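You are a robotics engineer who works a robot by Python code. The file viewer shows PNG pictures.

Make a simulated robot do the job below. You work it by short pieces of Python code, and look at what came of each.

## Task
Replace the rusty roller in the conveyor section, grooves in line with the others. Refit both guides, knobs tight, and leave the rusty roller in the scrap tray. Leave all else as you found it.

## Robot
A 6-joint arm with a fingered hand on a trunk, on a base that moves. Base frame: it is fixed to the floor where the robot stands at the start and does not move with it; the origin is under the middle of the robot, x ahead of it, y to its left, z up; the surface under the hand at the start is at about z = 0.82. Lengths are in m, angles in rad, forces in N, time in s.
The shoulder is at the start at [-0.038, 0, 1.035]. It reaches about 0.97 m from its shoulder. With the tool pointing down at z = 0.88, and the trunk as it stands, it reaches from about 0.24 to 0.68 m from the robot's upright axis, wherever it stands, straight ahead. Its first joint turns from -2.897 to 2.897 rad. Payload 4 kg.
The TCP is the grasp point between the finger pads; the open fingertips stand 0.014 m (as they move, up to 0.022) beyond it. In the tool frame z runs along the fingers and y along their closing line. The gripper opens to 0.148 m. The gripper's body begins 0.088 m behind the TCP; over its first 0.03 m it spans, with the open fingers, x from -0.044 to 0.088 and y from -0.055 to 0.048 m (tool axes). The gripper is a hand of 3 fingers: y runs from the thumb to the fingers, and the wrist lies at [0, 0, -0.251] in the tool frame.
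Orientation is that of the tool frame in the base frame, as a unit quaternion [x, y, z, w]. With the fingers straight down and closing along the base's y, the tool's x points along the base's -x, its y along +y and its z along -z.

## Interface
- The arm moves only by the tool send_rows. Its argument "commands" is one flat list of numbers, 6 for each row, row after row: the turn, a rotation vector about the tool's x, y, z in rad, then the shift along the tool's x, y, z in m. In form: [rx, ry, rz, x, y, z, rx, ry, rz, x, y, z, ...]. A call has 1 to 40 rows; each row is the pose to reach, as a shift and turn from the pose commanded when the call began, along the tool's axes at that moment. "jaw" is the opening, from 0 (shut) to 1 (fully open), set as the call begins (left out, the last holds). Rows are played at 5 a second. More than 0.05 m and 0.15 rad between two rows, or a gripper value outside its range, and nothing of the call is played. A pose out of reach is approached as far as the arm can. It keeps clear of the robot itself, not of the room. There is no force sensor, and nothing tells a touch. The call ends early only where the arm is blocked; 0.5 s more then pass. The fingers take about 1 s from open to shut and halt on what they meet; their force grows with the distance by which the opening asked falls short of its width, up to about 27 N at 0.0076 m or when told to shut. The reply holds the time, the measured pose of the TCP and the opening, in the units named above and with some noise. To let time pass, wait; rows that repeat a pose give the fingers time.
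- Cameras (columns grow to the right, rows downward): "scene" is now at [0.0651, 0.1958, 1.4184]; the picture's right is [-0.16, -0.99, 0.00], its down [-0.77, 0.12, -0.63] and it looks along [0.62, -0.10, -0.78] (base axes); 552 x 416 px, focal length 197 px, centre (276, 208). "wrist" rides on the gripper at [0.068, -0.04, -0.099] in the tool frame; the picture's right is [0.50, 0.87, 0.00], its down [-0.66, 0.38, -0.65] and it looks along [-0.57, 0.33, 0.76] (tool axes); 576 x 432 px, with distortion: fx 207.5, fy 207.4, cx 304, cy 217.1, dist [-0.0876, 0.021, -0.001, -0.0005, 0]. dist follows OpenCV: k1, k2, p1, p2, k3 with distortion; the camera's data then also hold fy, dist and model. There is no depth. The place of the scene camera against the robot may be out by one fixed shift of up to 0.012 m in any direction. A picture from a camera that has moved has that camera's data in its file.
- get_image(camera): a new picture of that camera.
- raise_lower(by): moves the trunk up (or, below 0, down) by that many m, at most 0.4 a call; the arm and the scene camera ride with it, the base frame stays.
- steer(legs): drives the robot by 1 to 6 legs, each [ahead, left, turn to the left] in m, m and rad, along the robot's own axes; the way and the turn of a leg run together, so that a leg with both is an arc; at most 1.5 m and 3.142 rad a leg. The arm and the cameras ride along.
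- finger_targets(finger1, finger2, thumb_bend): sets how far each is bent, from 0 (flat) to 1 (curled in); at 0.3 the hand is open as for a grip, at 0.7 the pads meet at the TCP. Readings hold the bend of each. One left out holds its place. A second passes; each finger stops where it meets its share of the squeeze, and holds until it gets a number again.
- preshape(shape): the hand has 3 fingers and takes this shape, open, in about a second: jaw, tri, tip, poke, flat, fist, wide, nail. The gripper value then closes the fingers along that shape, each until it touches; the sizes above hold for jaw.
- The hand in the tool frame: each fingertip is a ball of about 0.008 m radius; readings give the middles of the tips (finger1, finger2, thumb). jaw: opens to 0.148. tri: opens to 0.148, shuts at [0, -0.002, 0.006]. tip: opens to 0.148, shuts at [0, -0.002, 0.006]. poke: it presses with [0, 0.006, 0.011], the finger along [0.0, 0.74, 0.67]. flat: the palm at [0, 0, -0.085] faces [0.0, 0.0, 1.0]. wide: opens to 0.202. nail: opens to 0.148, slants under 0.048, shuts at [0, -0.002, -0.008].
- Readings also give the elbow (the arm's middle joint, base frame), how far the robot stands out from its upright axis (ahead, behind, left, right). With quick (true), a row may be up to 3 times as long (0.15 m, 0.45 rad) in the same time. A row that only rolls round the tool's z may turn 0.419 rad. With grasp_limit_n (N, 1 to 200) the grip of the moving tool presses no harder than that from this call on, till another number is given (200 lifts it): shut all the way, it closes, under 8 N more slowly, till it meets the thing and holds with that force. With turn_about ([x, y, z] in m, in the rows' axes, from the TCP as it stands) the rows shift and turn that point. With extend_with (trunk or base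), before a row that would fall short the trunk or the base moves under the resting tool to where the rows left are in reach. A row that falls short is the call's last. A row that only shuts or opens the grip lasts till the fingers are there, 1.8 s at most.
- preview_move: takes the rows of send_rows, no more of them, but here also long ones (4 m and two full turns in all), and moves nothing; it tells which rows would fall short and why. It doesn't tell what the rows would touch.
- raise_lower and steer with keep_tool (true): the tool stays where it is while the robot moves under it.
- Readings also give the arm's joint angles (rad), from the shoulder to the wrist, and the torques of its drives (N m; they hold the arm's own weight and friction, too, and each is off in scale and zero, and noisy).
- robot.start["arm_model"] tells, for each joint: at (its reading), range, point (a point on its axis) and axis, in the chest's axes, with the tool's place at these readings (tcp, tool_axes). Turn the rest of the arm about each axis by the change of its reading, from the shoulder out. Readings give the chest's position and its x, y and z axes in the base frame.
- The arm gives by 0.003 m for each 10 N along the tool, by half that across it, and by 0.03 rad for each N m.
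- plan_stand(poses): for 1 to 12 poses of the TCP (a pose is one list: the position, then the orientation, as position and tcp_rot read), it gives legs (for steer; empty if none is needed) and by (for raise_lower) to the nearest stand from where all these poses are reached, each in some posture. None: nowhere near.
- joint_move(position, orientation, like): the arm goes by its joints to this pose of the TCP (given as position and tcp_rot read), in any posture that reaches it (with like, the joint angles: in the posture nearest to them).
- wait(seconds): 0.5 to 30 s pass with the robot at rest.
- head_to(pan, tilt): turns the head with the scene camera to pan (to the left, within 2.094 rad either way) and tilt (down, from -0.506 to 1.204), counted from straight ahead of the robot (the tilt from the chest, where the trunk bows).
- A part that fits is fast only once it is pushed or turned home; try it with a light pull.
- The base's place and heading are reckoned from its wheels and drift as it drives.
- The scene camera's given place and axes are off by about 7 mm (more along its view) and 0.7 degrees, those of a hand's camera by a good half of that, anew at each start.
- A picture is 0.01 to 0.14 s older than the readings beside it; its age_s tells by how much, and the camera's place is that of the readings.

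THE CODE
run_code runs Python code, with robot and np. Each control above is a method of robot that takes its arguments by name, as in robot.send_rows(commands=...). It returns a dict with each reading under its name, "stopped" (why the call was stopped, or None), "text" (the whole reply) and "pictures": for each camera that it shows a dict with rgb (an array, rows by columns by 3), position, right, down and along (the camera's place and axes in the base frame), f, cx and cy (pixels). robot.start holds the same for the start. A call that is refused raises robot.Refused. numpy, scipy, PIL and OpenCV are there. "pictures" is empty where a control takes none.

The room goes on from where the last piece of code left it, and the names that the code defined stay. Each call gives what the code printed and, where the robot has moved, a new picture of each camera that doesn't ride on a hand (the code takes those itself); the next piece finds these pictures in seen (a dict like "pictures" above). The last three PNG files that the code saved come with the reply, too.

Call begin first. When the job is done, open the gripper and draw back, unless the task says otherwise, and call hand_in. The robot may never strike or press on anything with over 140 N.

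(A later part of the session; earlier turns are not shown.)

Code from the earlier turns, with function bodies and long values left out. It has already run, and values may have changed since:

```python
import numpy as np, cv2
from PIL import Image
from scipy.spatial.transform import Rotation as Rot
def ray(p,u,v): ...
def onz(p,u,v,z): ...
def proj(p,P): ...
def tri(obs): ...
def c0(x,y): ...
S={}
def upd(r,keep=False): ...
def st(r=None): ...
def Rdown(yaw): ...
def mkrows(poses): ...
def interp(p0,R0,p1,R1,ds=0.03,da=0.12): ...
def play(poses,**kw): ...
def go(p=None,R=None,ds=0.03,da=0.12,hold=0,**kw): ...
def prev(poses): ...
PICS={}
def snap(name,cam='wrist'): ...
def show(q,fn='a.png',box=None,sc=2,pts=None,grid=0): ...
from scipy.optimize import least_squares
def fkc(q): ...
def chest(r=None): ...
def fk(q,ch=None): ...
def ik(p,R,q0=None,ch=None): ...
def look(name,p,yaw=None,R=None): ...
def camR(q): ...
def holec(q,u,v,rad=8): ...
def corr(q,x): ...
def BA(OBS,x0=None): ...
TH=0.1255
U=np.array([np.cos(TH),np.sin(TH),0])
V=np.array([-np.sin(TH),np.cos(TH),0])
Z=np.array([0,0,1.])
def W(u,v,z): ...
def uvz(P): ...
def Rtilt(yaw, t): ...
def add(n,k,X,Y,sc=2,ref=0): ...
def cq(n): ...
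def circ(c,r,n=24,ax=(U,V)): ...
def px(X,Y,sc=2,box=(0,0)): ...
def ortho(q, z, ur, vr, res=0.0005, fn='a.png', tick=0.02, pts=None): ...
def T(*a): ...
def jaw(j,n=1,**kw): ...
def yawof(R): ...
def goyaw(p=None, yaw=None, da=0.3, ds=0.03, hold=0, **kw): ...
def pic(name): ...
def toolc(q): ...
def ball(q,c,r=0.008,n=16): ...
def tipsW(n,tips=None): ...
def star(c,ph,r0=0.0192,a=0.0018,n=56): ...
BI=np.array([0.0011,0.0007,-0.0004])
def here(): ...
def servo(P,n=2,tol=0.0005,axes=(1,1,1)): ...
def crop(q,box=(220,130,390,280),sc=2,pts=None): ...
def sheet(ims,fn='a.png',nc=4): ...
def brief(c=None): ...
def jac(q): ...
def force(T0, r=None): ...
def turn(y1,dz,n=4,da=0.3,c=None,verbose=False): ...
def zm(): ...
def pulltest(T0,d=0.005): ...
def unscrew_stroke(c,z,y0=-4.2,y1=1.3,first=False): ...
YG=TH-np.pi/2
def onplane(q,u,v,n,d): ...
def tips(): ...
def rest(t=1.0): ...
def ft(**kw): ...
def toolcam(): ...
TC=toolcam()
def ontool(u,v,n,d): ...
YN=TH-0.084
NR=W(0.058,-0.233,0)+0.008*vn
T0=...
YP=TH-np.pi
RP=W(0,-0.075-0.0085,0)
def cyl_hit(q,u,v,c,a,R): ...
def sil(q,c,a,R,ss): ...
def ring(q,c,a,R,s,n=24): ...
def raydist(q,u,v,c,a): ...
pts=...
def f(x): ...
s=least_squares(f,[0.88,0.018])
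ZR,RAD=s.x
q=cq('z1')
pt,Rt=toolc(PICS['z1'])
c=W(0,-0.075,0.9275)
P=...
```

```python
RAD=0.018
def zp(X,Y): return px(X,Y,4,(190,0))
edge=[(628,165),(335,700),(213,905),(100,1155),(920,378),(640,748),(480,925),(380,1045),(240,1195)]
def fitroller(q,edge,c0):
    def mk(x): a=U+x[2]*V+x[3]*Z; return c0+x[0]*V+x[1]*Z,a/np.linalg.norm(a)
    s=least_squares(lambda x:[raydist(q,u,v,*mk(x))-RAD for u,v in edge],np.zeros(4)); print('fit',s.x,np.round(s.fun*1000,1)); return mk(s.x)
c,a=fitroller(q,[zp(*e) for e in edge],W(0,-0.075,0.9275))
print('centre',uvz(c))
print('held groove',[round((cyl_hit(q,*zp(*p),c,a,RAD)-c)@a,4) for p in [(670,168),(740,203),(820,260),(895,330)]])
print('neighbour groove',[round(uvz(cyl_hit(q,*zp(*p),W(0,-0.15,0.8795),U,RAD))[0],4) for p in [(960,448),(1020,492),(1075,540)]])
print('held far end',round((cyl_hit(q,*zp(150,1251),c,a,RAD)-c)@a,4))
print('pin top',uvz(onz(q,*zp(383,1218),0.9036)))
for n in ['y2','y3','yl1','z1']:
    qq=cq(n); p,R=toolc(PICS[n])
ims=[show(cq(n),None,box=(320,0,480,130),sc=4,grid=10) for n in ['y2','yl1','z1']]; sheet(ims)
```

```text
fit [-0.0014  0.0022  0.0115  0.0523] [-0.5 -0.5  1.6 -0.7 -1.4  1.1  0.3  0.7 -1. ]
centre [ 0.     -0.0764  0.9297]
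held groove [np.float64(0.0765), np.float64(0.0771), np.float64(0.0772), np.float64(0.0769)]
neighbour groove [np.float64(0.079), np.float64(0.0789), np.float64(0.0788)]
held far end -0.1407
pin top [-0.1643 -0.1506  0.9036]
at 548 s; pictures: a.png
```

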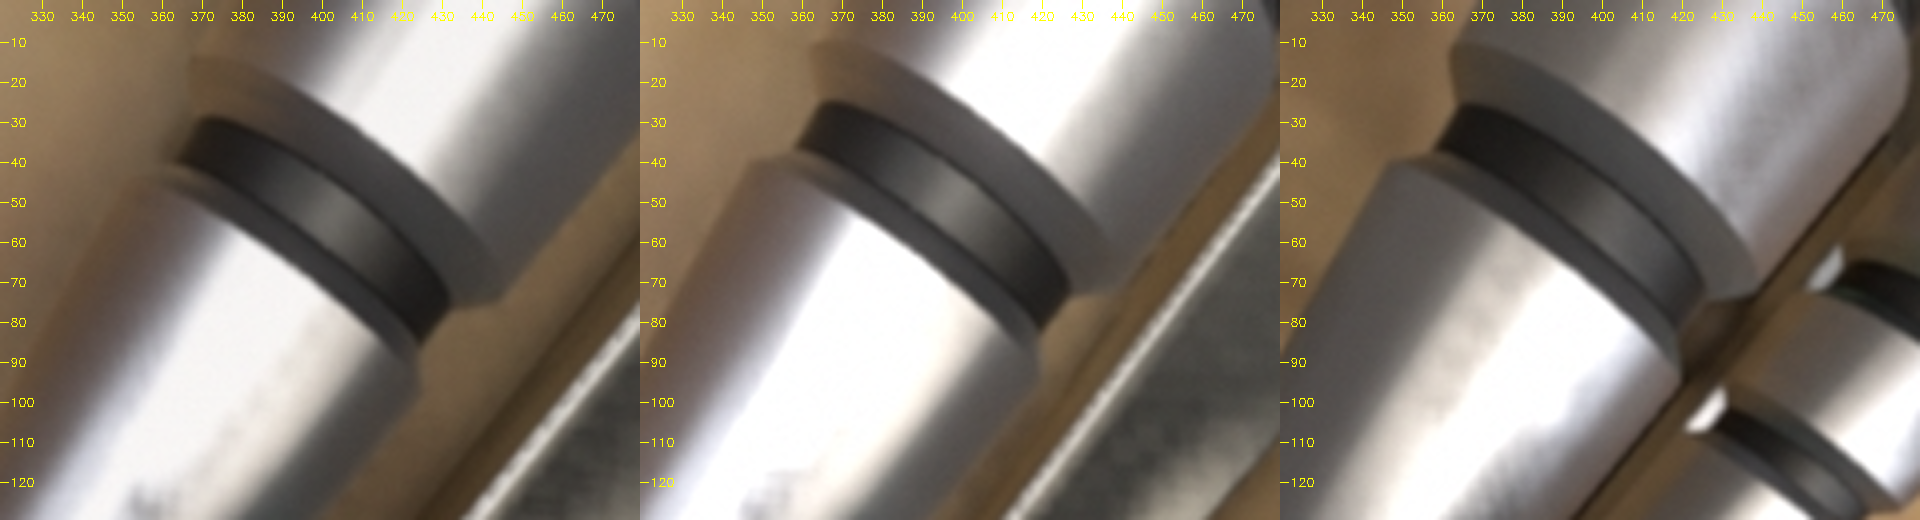

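```python
go(S['p']+0.002*U+0.002*V,hold=1); RPc=S['p']*[1,1,0]; T0=S['r']['joint torques']
go(RPc+0.901*Z,ds=0.005,hold=1); print(force(T0),uvz(S['pm']))
q=pic('z2'); print(uvz(toolc(PICS['z2'])[0]))
c=W(0,-0.075,0.8985)
P=np.vstack([sil(q,c,U,RAD,np.linspace(-0.133,0.08,14)),ring(q,c,U,RAD,0.079),ring(q,c,U,RAD,-0.133),sil(q,W(0,-0.15,0.8795),U,RAD,np.linspace(-0.133,0.08,14)),ring(q,W(0,-0.15,0.8795),U,RAD,0.079)])
show(q,'a.png',box=(190,0,560,330),sc=3.5,pts=P,grid=20)
q=snap('s','scene'); show(q,'b.png',box=(260,150,360,260),sc=9)
```

```text
[-0.4  0.1  0.1] [ 0.0022 -0.0816  0.9011]
[-0.0003 -0.0821  0.9018]
at 550 s; pictures: scene, a.png, b.png
```

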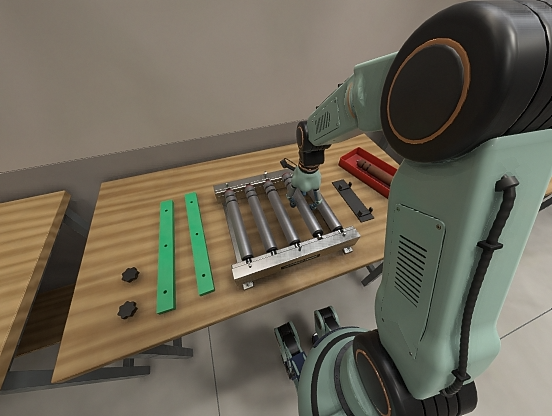

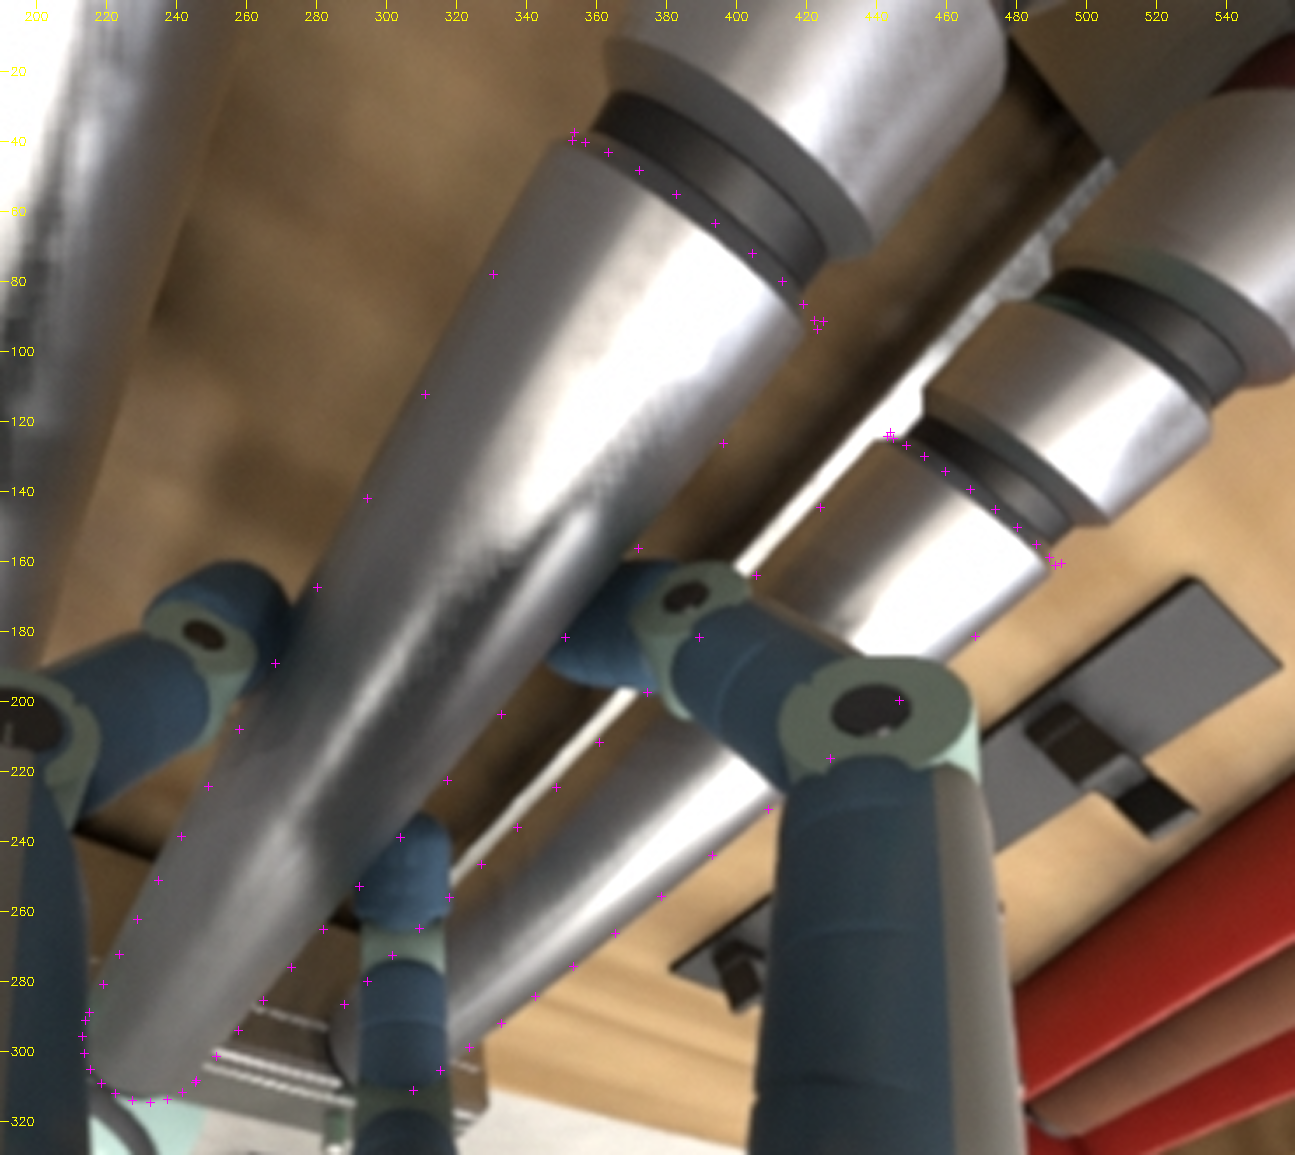

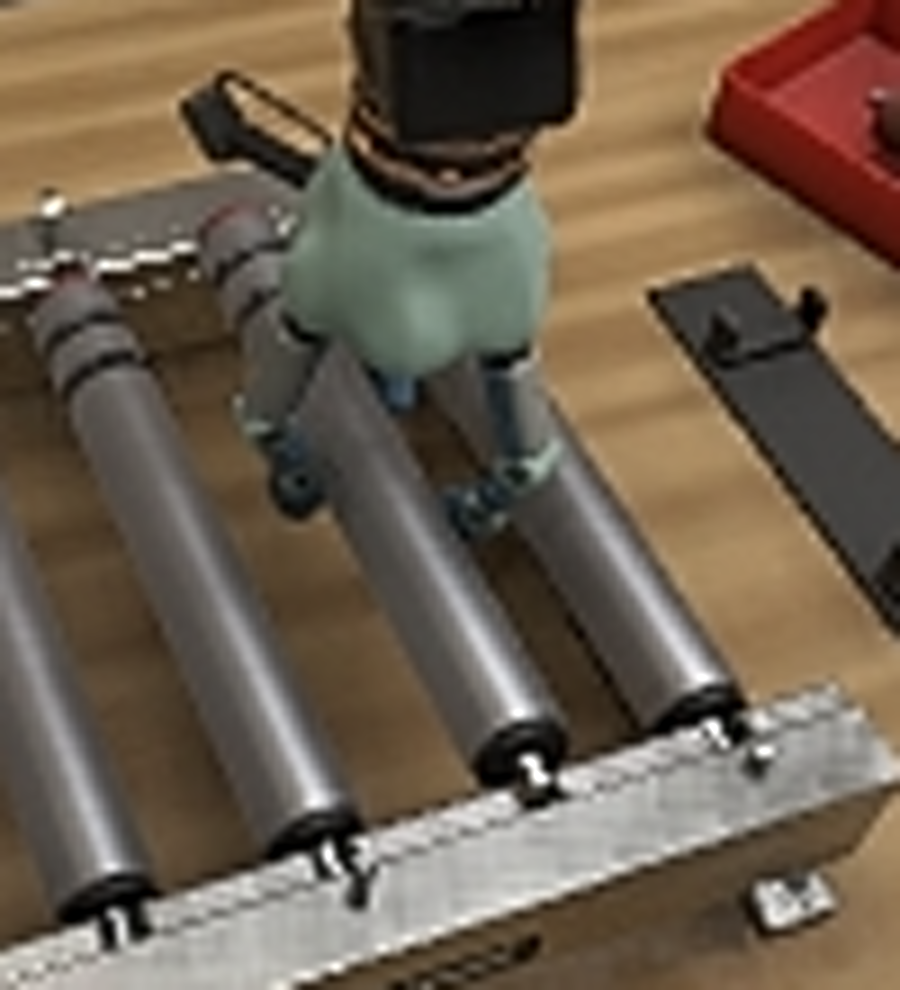

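```python
RPc=RPc-0.0007*V
for z in [0.897,0.894,0.891,0.888,0.8855,0.8835,0.882,0.8805,0.879]:
    go(RPc+z*Z,hold=1); F=force(T0); print(z,round(zm(),4),F)
    if F[2]<-6: break
tips(); q=pic('z3')
c=W(0,-0.075,0.8795)
P=np.vstack([sil(q,c,U,RAD,np.linspace(-0.133,0.08,14)),ring(q,c,U,RAD,0.079),ring(q,c,U,RAD,-0.133),sil(q,W(0,-0.15,0.8795),U,RAD,np.linspace(-0.133,0.08,14)),ring(q,W(0,-0.15,0.8795),U,RAD,0.079)])
show(q,'a.png',box=(190,0,560,330),sc=3,pts=P,grid=20)
q=snap('s','scene'); show(q,'b.png',box=(260,150,360,260),sc=8)
```

```text
0.897 0.8981 [-0.3 -0.2  0.3]
0.894 0.8944 [-0.2 -0.2  0.6]
0.891 0.8916 [-0.4 -0.3  0.4]
0.888 0.8887 [-0.2  0.1  0.2]
0.8855 0.8859 [-0.3 -0.2  0.5]
0.8835 0.8836 [ 0.1 -0.  -1.4]
0.882 0.8831 [ 0.5 -0.1 -5.1]
0.8805 0.883 [ 0.2 -0.1 -8.1]
w 0.0415 bend [0.56, 0.56, 0.63] tips [[29.7, 15.9, 5.9], [-29.8, 15.8, 5.6], [0.5, -30.3, 11.1]]
at 555 s; pictures: scene, a.png, b.png
```

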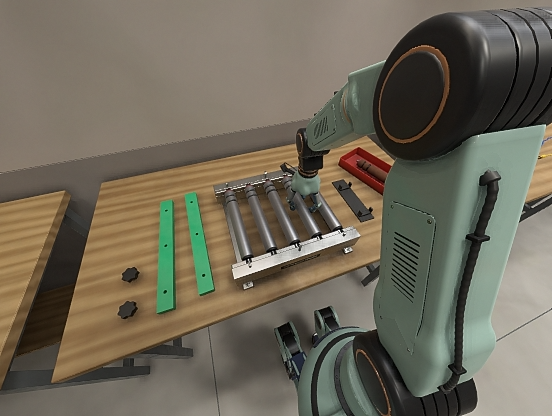

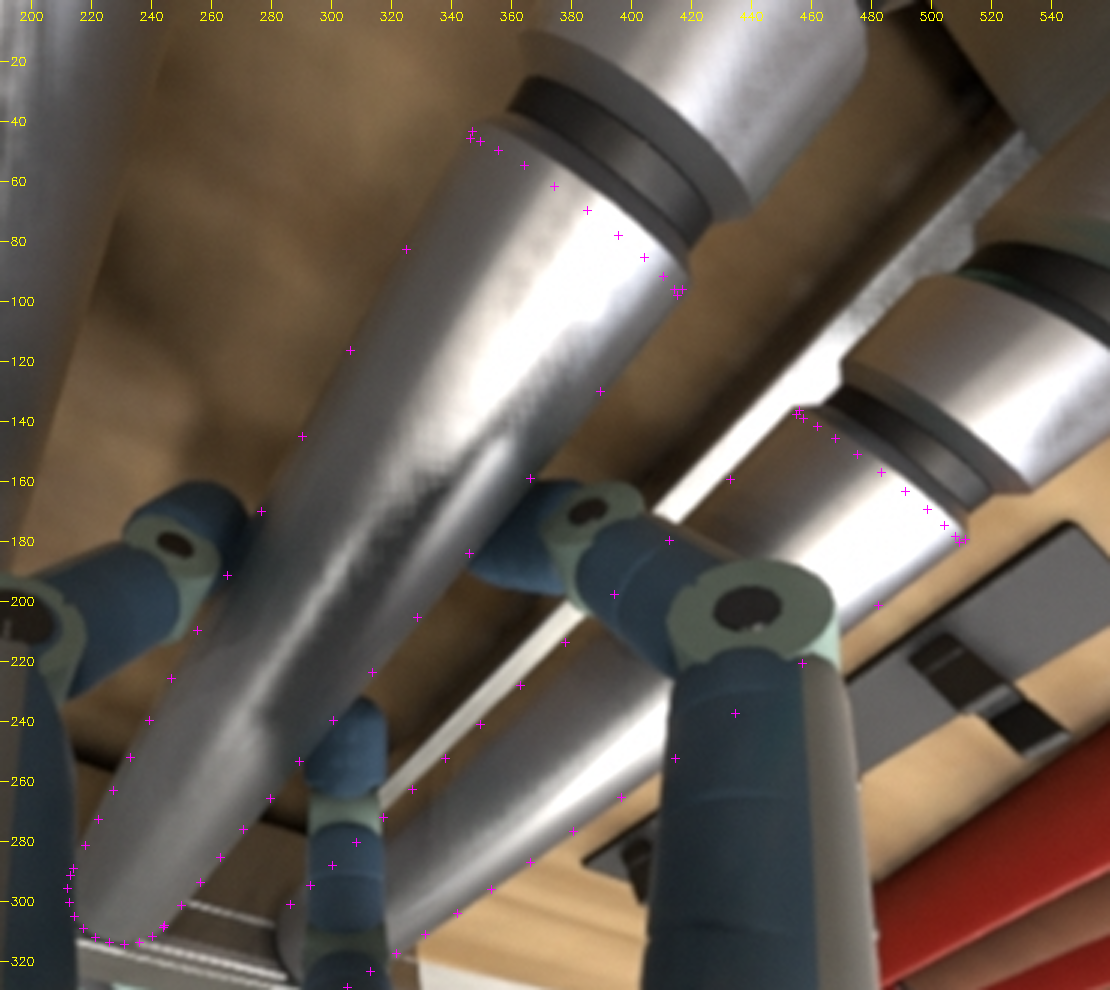

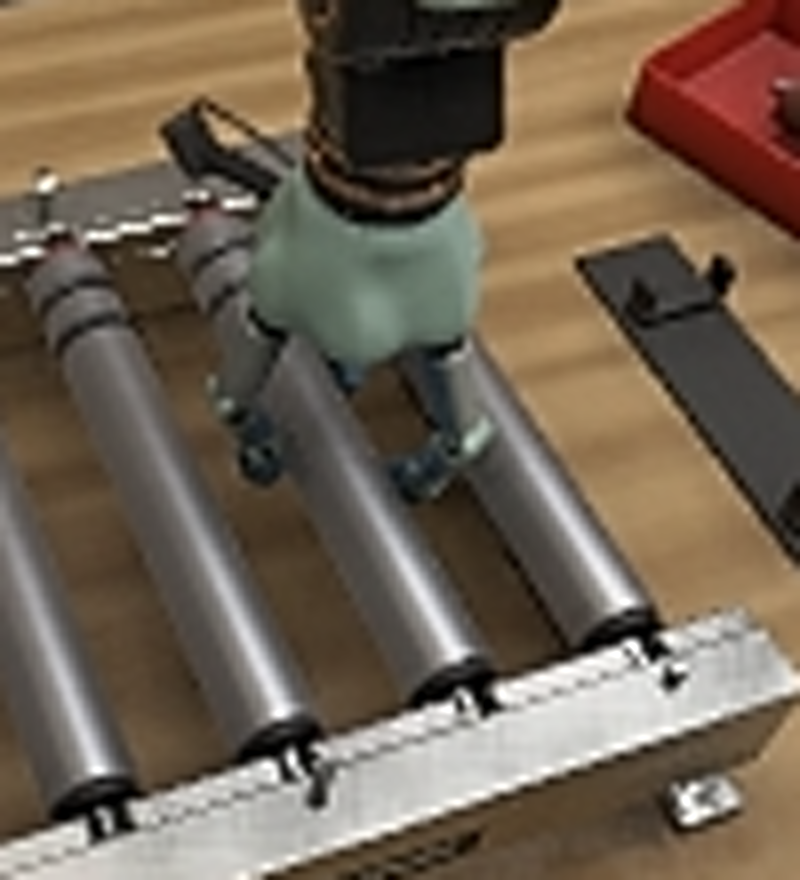

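```python
go(RPc+0.882*Z,hold=1); ft(thumb_bend=0.57); ft(thumb_bend=0.53); jaw(0.52,2)
go(RPc+0.93*Z,ds=0.008); go(RPc+0.97*Z); jaw(1.0)
goyaw(W(-0.15,-0.10,0.95),-1.97); q=pic('i1')
goyaw(W(-0.164,-0.075,0.96),-3.54); q=pic('i2')
goyaw(W(0.0,-0.075,0.98),-2.5); goyaw(W(0.164,-0.09,0.96),-1.97); q=pic('i3')
goyaw(W(0.164,-0.075,0.96),-0.4); q=pic('i4')
ims=[show(cq(n),None,box=b,sc=2) for n,b in [('i1',(150,0,500,260)),('i2',(130,0,480,260)),('i3',(100,0,450,260)),('i4',(130,0,480,260))]]
sheet(ims,'a.png',nc=2)
ims=[ortho(cq(n),0.897,(0.06,0.17),(-0.18,0.04),res=0.00025,fn=None,tick=0.01) for n in ['i3','i4']]
sheet(ims,'b.png',nc=1)
```

```text
dev [-0.0041 -0.0016 -0.0008] 0.008
at 576 s; pictures: scene, a.png, b.png
```

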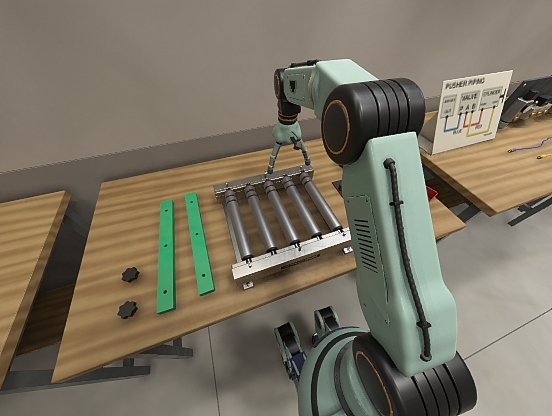

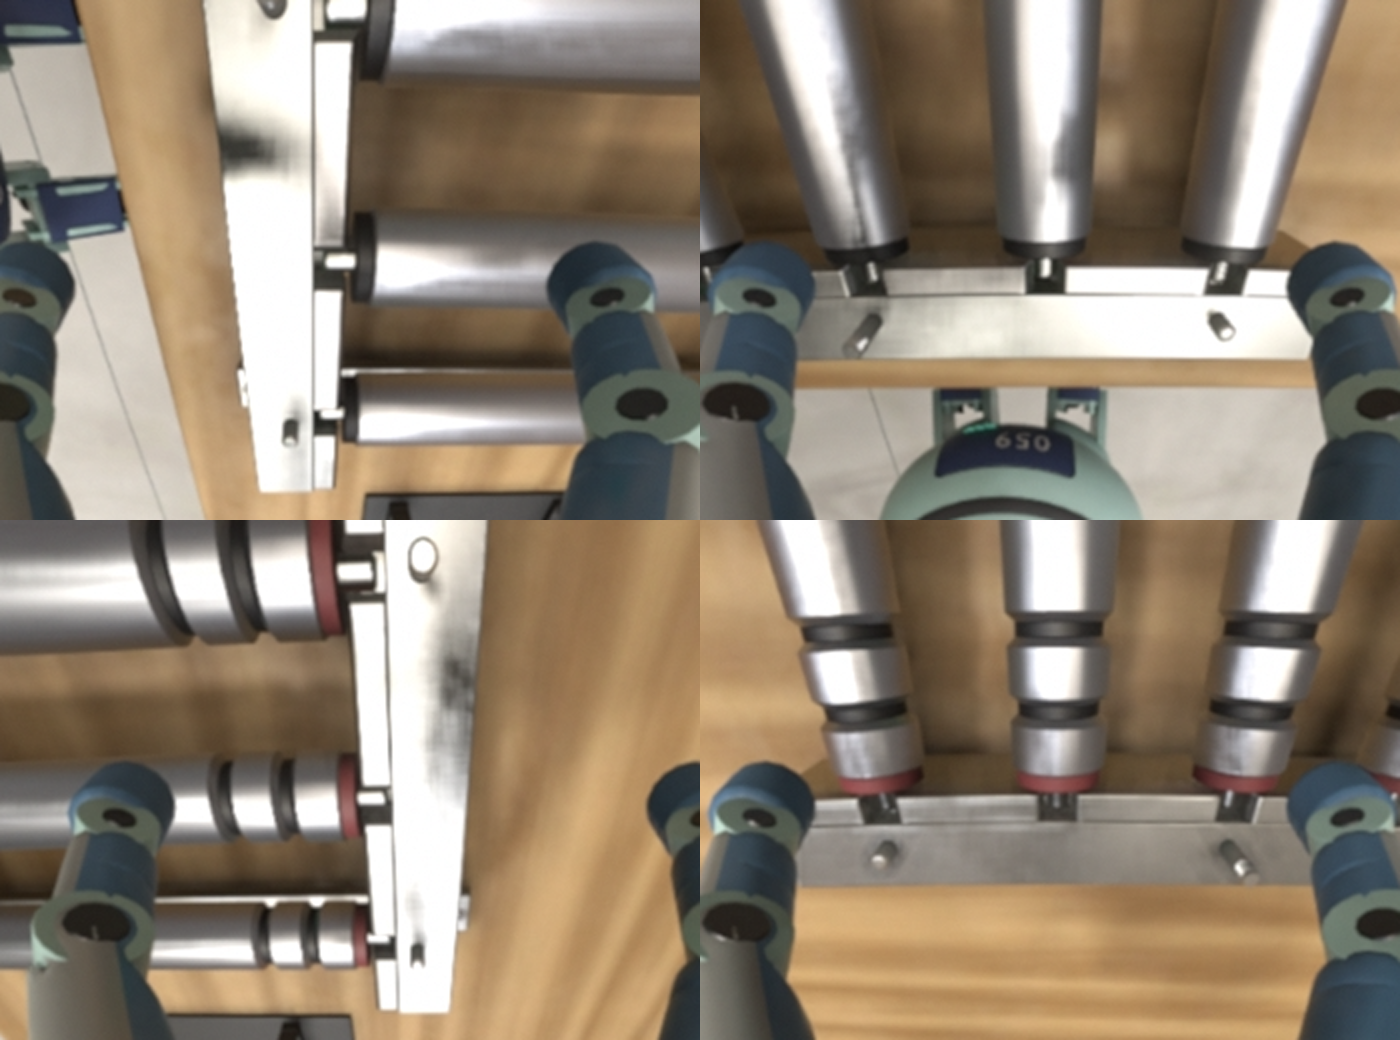

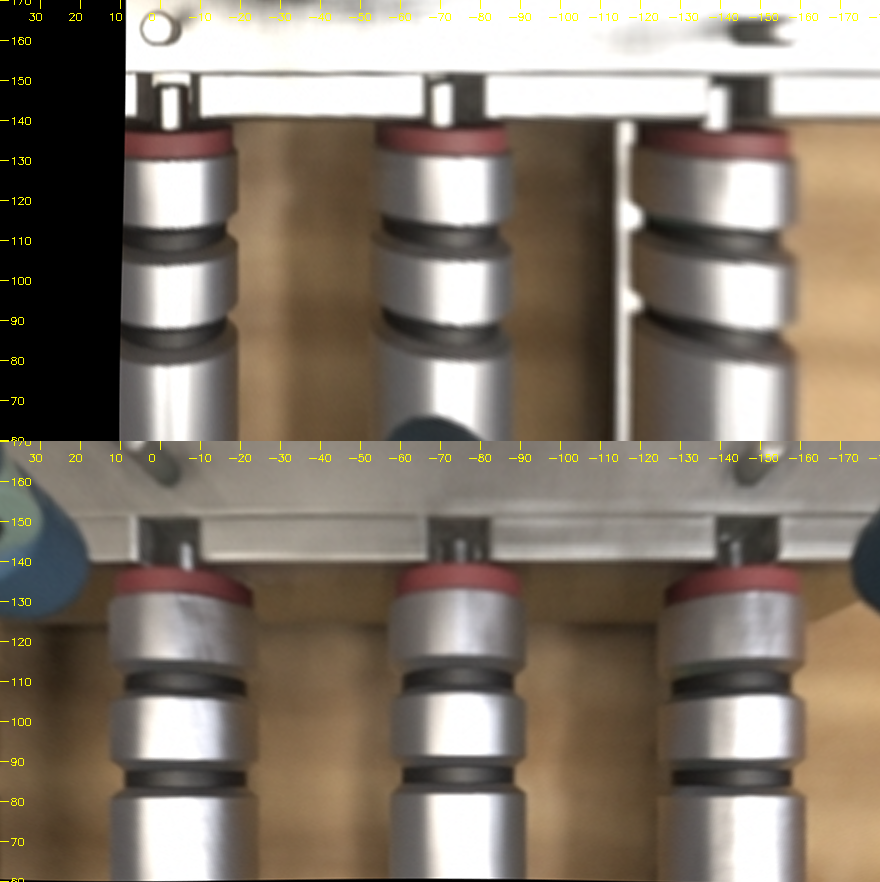

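```python
goyaw(W(0.08,0.1,0.99),-0.4); goyaw(W(0.0,0.36,0.97),TH); q=pic('j1'); show(q,'a.png',sc=2,grid=40)
goyaw(W(0.02,0.36,0.95),-0.4); q=pic('j2')
goyaw(W(0.02,0.40,0.95),1.17); q=pic('j3')
ims=[ortho(cq(n),0.84,(-0.2,0.24),(0.26,0.53),res=0.0005,fn=None,tick=0.02) for n in ['j1','j2','j3']]
sheet(ims,'b.png',nc=3)
```

```text
at 586 s; pictures: scene, a.png, b.png
```

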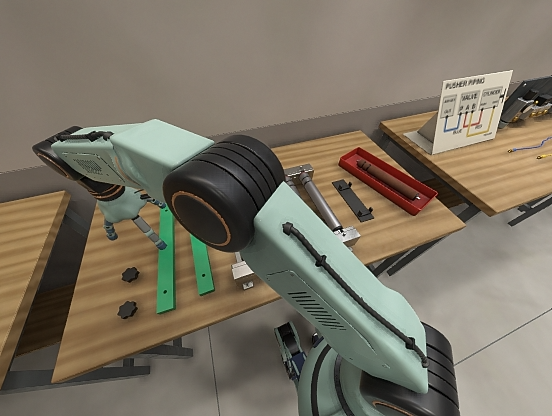

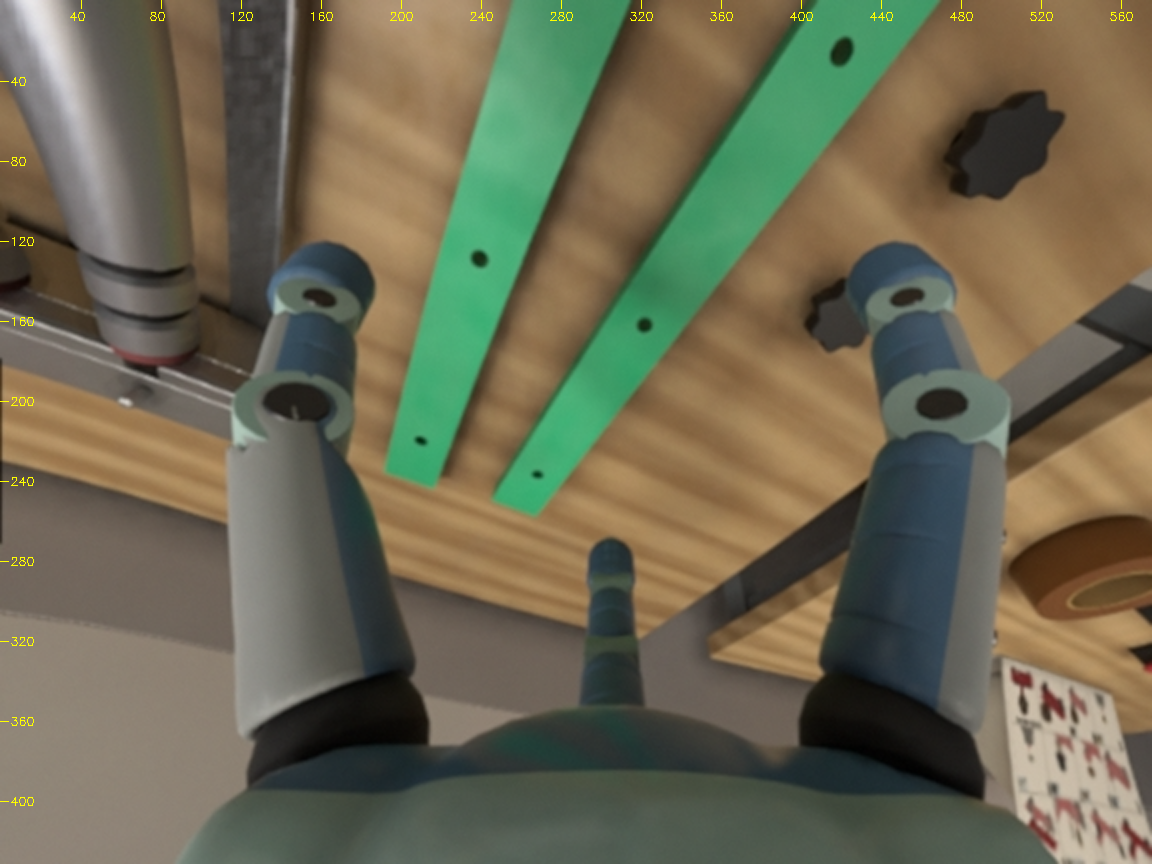

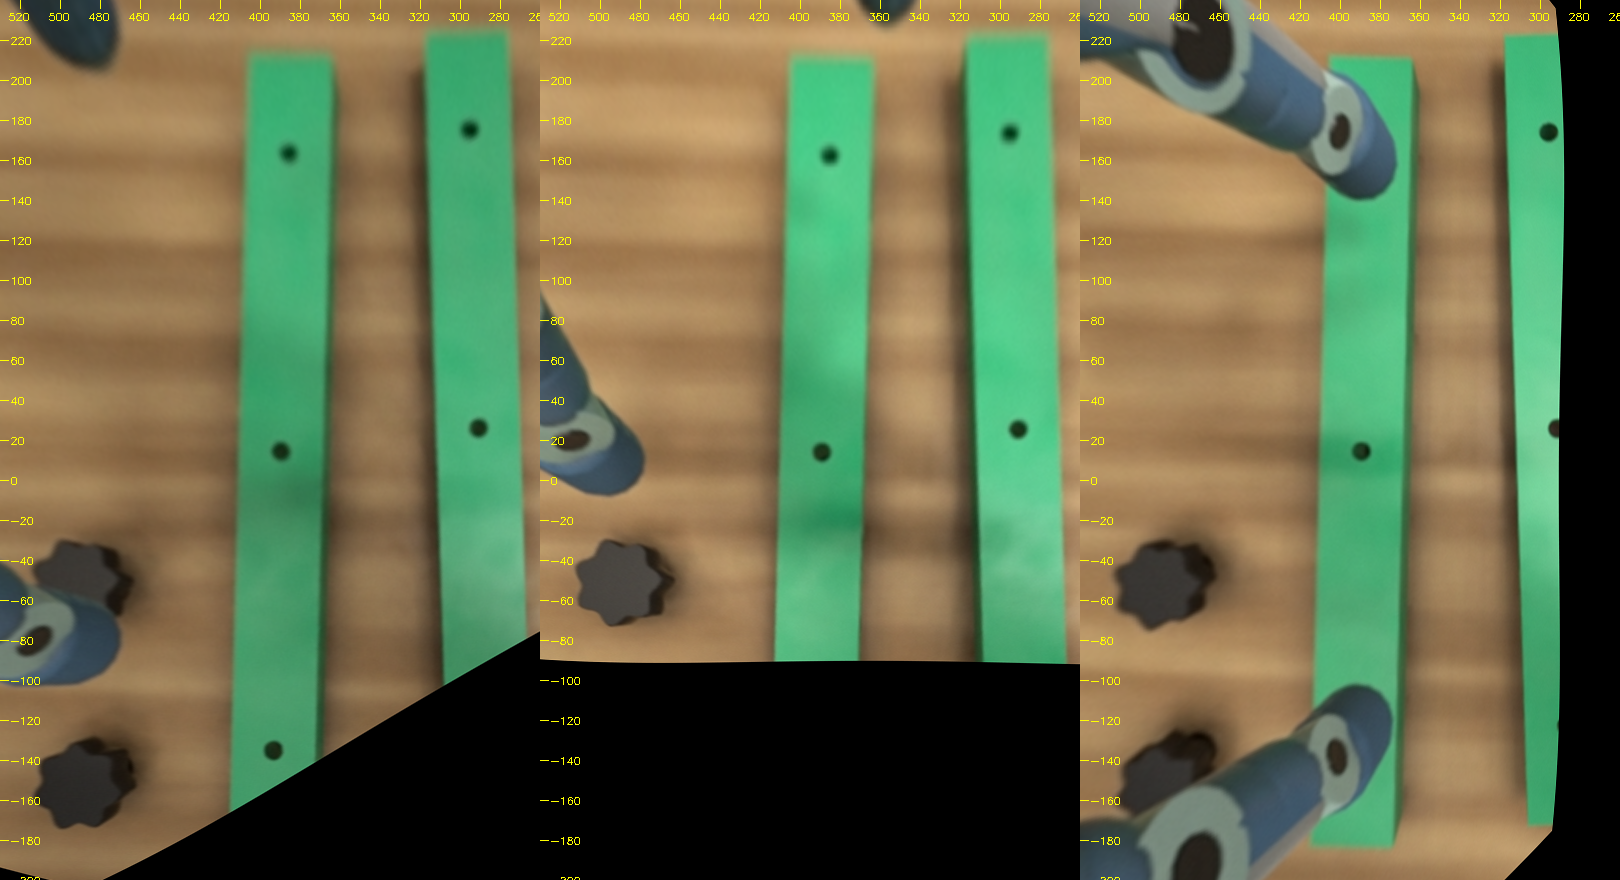

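```python
from scipy.ndimage import map_coordinates
def green(q):
    im=q['rgb'].astype(float); return (im[...,1]-0.6*im[...,0]-0.4*im[...,2])/(im.sum(-1)/3+15)
GW=0.021; GT=0.0205
def fitguide(n,x0=None,draw=False,roll_sd=0.03):
    # pose of the guide's top-face centre in the tool frame: x,y,z, rx,ry,rz
    q=PICS[n]; G=green(q); lum=q['rgb'][...,1].astype(float)
    x=np.array([0,-0.0095,-0.002,0,0,0.] if x0 is None else x0,float)
    def tr(x,P): return x[:3]+Rot.from_rotvec(x[3:]).apply(P)
    ss=np.r_[np.linspace(-0.19,-0.06,10),np.linspace(0.05,0.10,6)]
    for it in range(4):
        E=[];H=[]
        rng=[10,6,4,3][it]
        for (y,z,sg) in [(GW,0,1),(-GW,GT,-1)]:
            for s in ss:
                P=np.array([[s,y,z],[s+0.002,y,z],[s,y+sg*0.002,z]]); a,b,c=proj(TC,tr(x,P))
                t=(b-a)/np.linalg.norm(b-a); nn=np.array([-t[1],t[0]]); nn*=np.sign(nn@(c-a))
                if not(8<a[0]<568 and 8<a[1]<420): continue
                k=np.arange(-rng-2,rng+2.01,0.25); pr=map_coordinates(G,[a[1]+k*nn[1],a[0]+k*nn[0]],order=1,mode='nearest')
                hi,lo=np.median(pr[:6]),np.median(pr[-6:])
                if hi-lo<0.25: continue
                j=np.where(pr<(hi+lo)/2)[0][0]
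                if j==0: continue
                kk=k[j-1]+0.25*(pr[j-1]-(hi+lo)/2)/(pr[j-1]-pr[j]); E.append((P[0],a+kk*nn,nn))
        for s,rad in [(0,13),(-0.15,7)]:
            a=proj(TC,tr(x,np.array([[s,0,0]])))[0]
            for rr in [rad+(8 if it==0 else 0),rad]:
                ys,xs=np.mgrid[int(a[1])-rr:int(a[1])+rr+1,int(a[0])-rr:int(a[0])+rr+1]; m=(np.hypot(xs-a[0],ys-a[1])<rr)
                L=lum[ys,xs]; bg=np.percentile(L[m],70); wt=np.clip((bg-L)/bg-0.35,0,0.3)*m
                if rr>rad: wt*=(G[ys,xs]>0.12)|(L<40)
                if wt.sum()>0: a=np.array([(wt*xs).sum(),(wt*ys).sum()])/wt.sum()
            H.append((np.array([s,0,0]),a))
        def f(x):
            o=[(proj(TC,tr(x,P))[0]-p)@nn/0.7 for P,p,nn in E]
            for P,p in H: o+=list((proj(TC,tr(x,P))[0]-p)/0.3)
            return np.r_[o,x[3]/roll_sd]
        s=least_squares(f,x,loss='soft_l1',x_scale=[1e-3]*3+[1e-2]*3); x=s.x
    print(n,'guide in tool',x,'rms',round(np.sqrt(np.mean(s.fun**2)),2),len(E),'holes',np.round([h[1] for h in H],1).tolist())
    if draw:
        qq=dict(TC); qq['rgb']=q['rgb']
        P=np.vstack([[e[0] for e in E],circ(np.zeros(3),0.005,10,np.eye(3)[:2]),circ(np.array([-0.15,0,0]),0.005,6,np.eye(3)[:2])])
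        return x,show(qq,None,box=(170,0,470,340),sc=2.5,pts=tr(x,P))
    return x
x,a=fitguide('gl4',draw=True); x,b=fitguide('hl4',[0.022,-0.0095,-0.002,0,0,0],draw=True); sheet([a,b])
for n in ['g6','gl0','gl2','gl3']: fitguide(n)
def pickguide(c,yaw,ztcp,bias=np.array([0.0018,0.0018,0])):
    vn=Rot.from_euler('z',yaw).apply([0,1,0]); P=c+0.0095*vn+bias
    goyaw(P+0.92*Z,yaw); jaw(0.56,grasp_limit_n=14); go(P+0.87*Z,ds=0.012); T0=S['r']['joint torques']
    go(P+ztcp*Z,ds=0.005,hold=1); print(force(T0),uvz(S['pm']),uvz(here()[0])); T0=S['r']['joint torques']
    ft(finger1=0.54,finger2=0.54,thumb_bend=0.515); ft(finger1=0.565,finger2=0.565); tips()
    ft(thumb_bend=0.63); rest(); tips(); print(force(T0))
    return P,T0
P,T0=pickguide(W(0.0145,0.3893,0),TH-0.0265,0.840)
pic('p1'); x=fitguide('p1')
```

```text
gl4 guide in tool [ 0.0019 -0.0097 -0.0002 -0.0647  0.0024 -0.0138] rms 0.94 30 holes [[293.4, 201.2], [226.7, 304.9]]
hl4 guide in tool [ 0.0218 -0.0088  0.0003 -0.0553 -0.0301  0.0033] rms 0.52 27 holes [[312.1, 175.2], [229.5, 301.0]]
g6 guide in tool [ 0.0035 -0.0083 -0.0024 -0.0656  0.0036 -0.0036] rms 0.77 30 holes [[296.4, 202.5], [226.7, 306.6]]
gl0 guide in tool [ 0.0022 -0.0086 -0.0013 -0.0773  0.006  -0.0032] rms 0.85 30 holes [[295.0, 202.6], [226.6, 305.6]]
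gl2 guide in tool [-0.0003 -0.0076  0.0008 -0.0224  0.0017 -0.005 ] rms 0.81 31 holes [[294.8, 204.3], [226.9, 305.3]]
gl3 guide in tool [ 0.0018 -0.0093 -0.0001 -0.0627  0.0034 -0.0129] rms 0.92 30 holes [[293.9, 201.5], [226.9, 305.0]]
[-0.2 -0.7  1.2] [0.0154 0.3997 0.8381] [0.0141 0.3981 0.8387]
w 0.0524 bend [0.56, 0.55, 0.51] tips [[29.7, 16.9, 5.6], [-30.7, 18.0, 5.6], [0.0, -42.8, 5.4]]
w 0.046 bend [0.56, 0.56, 0.59] tips [[29.9, 17.6, 5.5], [-30.7, 18.0, 5.6], [-0.5, -34.8, 8.9]]
[-0.2 -0.8 -3.3]
p1 guide in tool [-0.0005 -0.0088  0.0013 -0.0542  0.0005  0.0049] rms 0.79 31 holes [[292.9, 203.2], [224.8, 304.8]]
at 598 s; pictures: scene, a.png
```

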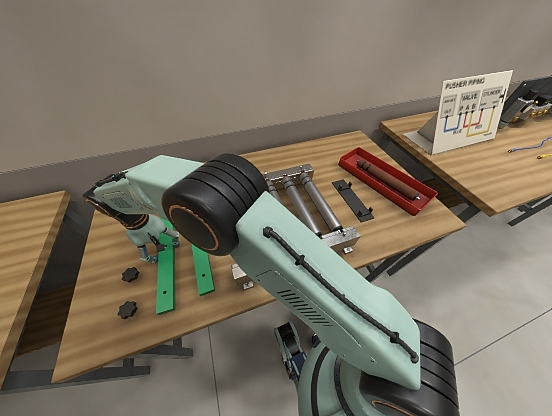

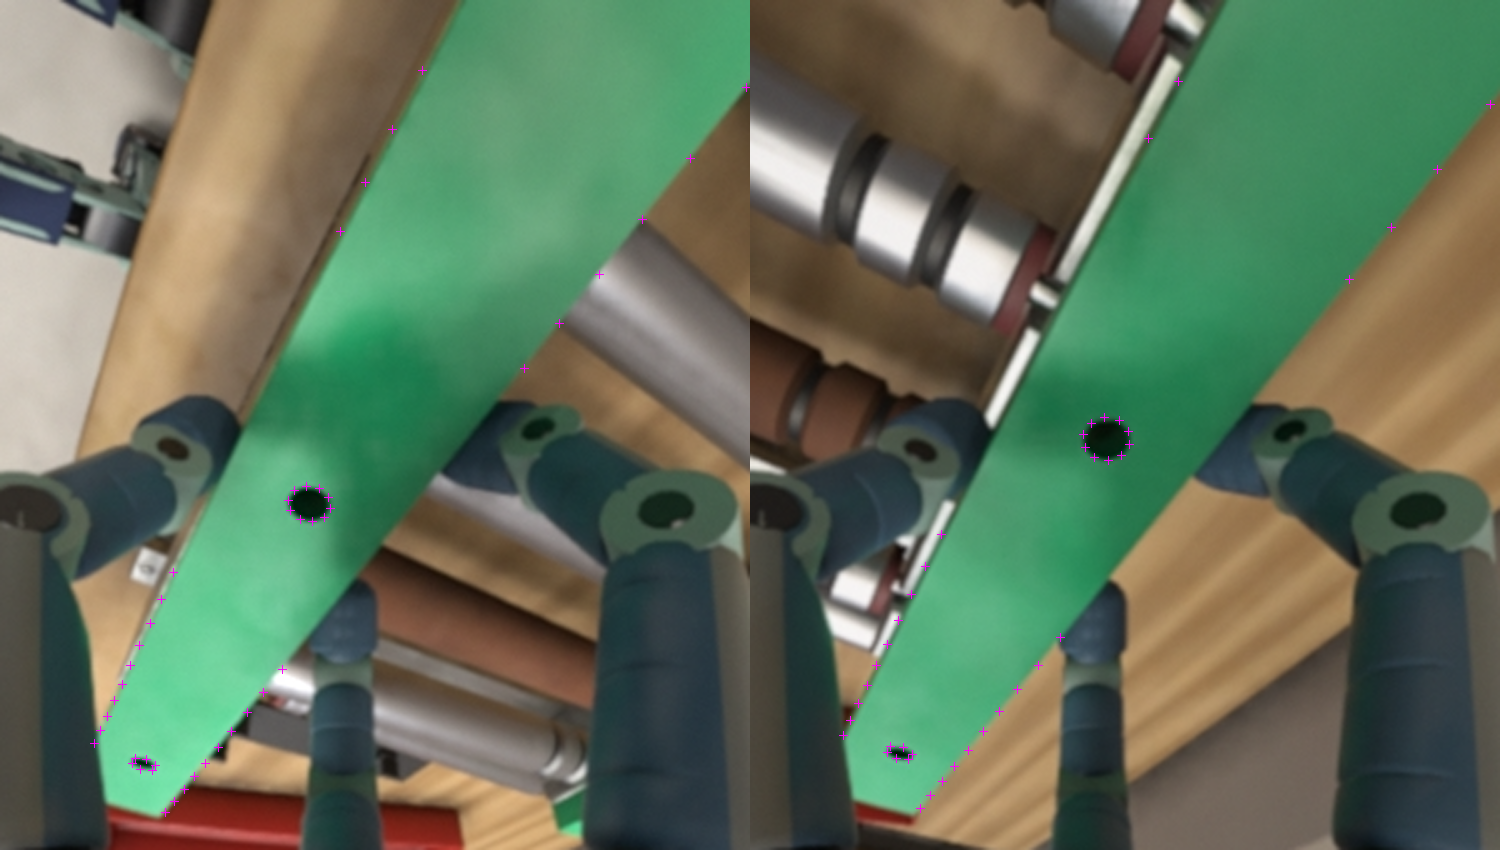

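```python
GT=0.0
for n in ['g6','gl0','gl3','gl4','p1']: fitguide(n,roll_sd=0.05)
fitguide('h3',[0.022,-0.0095,-0.002,0,0,0],roll_sd=0.05)
go(P+0.86*Z,ds=0.004,hold=1); pic('p2'); fitguide('p2',roll_sd=0.05); tips()
go(P+0.92*Z,ds=0.012); goyaw(W(0.03,0.32,0.975),TH,ds=0.02)
goyaw(W(0.08,0.15,0.985),YG+0.6,ds=0.02,da=0.08); goyaw(W(0.145,0.0,0.98),YG,ds=0.02,da=0.08); tips()
go(W(0.14,0.0,0.955),ds=0.008,hold=1)
q=pic('p3'); xg,a=fitguide('p3',draw=True,roll_sd=0.05); print(uvz(toolc(PICS['p3'])[0]),uvz(S['pm']))
show(q,'a.png',sc=2,grid=40,pts=[W(0.1638,0,0.9185),W(0.1638,-0.15,0.9036),W(0.1638,0,0.8905)])
```

```text
g6 guide in tool [ 0.0048 -0.009  -0.0043 -0.0272  0.0114 -0.0067] rms 0.71 27 holes [[296.4, 202.5], [226.7, 306.6]]
gl0 guide in tool [ 0.0031 -0.009  -0.0026 -0.0445  0.0114 -0.005 ] rms 0.77 27 holes [[295.3, 202.8], [226.6, 305.6]]
gl3 guide in tool [ 0.0025 -0.0097 -0.0011 -0.0482  0.0072 -0.0139] rms 0.96 27 holes [[293.9, 201.5], [226.9, 305.0]]
gl4 guide in tool [ 0.0022 -0.0099 -0.0005 -0.0714  0.0035 -0.0144] rms 0.95 27 holes [[293.4, 201.2], [226.7, 304.9]]
p1 guide in tool [ 0.0013 -0.0096 -0.0013  0.0003  0.0105  0.0013] rms 0.79 27 holes [[292.9, 203.2], [224.8, 304.8]]
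h3 guide in tool [ 0.0225 -0.0089 -0.0025 -0.0874  0.0027  0.0007] rms 1.56 24 holes [[311.0, 176.5], [232.0, 298.8]]
p2 guide in tool [ 0.0009 -0.0104  0.0003 -0.0273  0.004  -0.0029] rms 0.66 27 holes [[291.6, 201.5], [224.6, 304.2]]
w 0.046 bend [0.56, 0.56, 0.59] tips [[30.2, 17.5, 5.7], [-29.7, 17.2, 6.4], [0.0, -36.2, 9.1]]
w 0.046 bend [0.56, 0.56, 0.59] tips [[30.2, 17.5, 5.7], [-28.5, 16.5, 5.0], [0.0, -36.2, 9.1]]
p3 guide in tool [ 0.0007 -0.0107  0.0008 -0.0547  0.0044 -0.007 ] rms 0.83 27 holes [[291.0, 201.1], [224.9, 303.9]]
[ 0.1398 -0.0022  0.9556] [ 0.1401 -0.0011  0.9549]
at 610 s; pictures: scene, a.png
```

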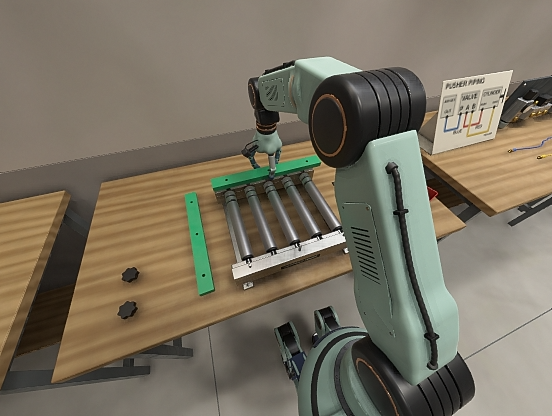

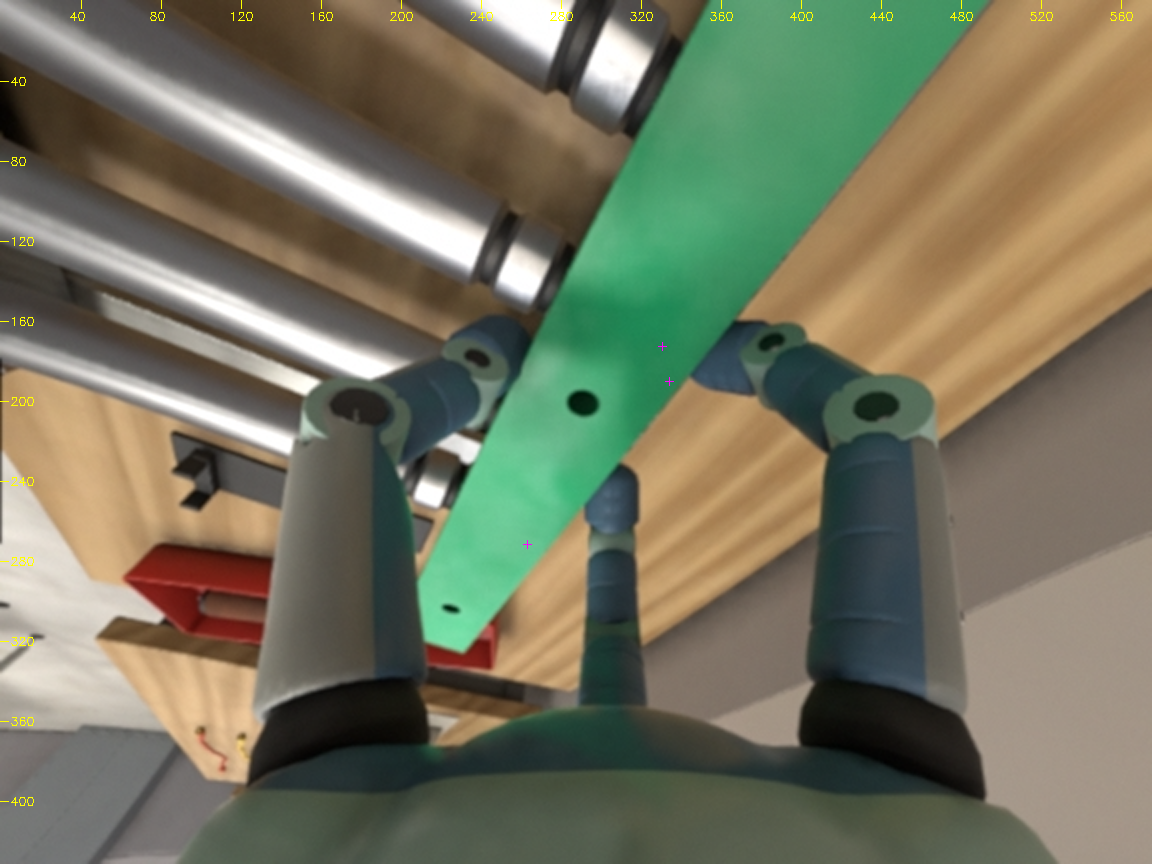

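```python
def avgpose(): 
    p,R=here(); return uvz(0.5*(p+S['pm']))
PF=W(0.1735+0.0008,-0.0005+0.0012,0)
goyaw(PF+0.953*Z,YG-0.005,ds=0.008,hold=1); print(avgpose())
go(PF+0.946*Z,ds=0.003,hold=1); T0=S['r']['joint torques']; print(avgpose())
for z in [0.943,0.941,0.939,0.937,0.935,0.932]:
    go(PF+z*Z,hold=1); F=force(T0); print(z,avgpose(),F)
    if F[2]<-3: break
q=pic('p4'); xg,a=fitguide('p4',draw=True,roll_sd=0.05); 
b=show(snap('s','scene'),None,box=(205,130,345,215),sc=10); Image.fromarray(b).save('b.png')
show(q,'a.png',box=(200,100,420,330),sc=4)
```

```text
[ 0.1734 -0.0009  0.9532]
[ 0.1723 -0.0008  0.9449]
0.943 [ 0.1736 -0.0006  0.9424] [ 0.4  0.4 -0.5]
0.941 [ 0.1733 -0.0009  0.9407] [ 0.4  0.3 -1.6]
0.939 [ 0.1739 -0.0009  0.9388] [ 0.5 -0.4 -0.9]
0.937 [ 0.1738 -0.0006  0.9372] [ 0.5  0.  -1.2]
0.935 [0.173  0.0001 0.9353] [-0.1 -0.1  0.3]
0.932 [ 0.1747 -0.0009  0.932 ] [-0.3  0.4 -0.5]
p4 guide in tool [-0.0001 -0.0104  0.0019 -0.0415  0.0008 -0.0058] rms 0.74 27 holes [[290.8, 200.9], [225.2, 303.8]]
at 616 s; pictures: scene, b.png, a.png
```

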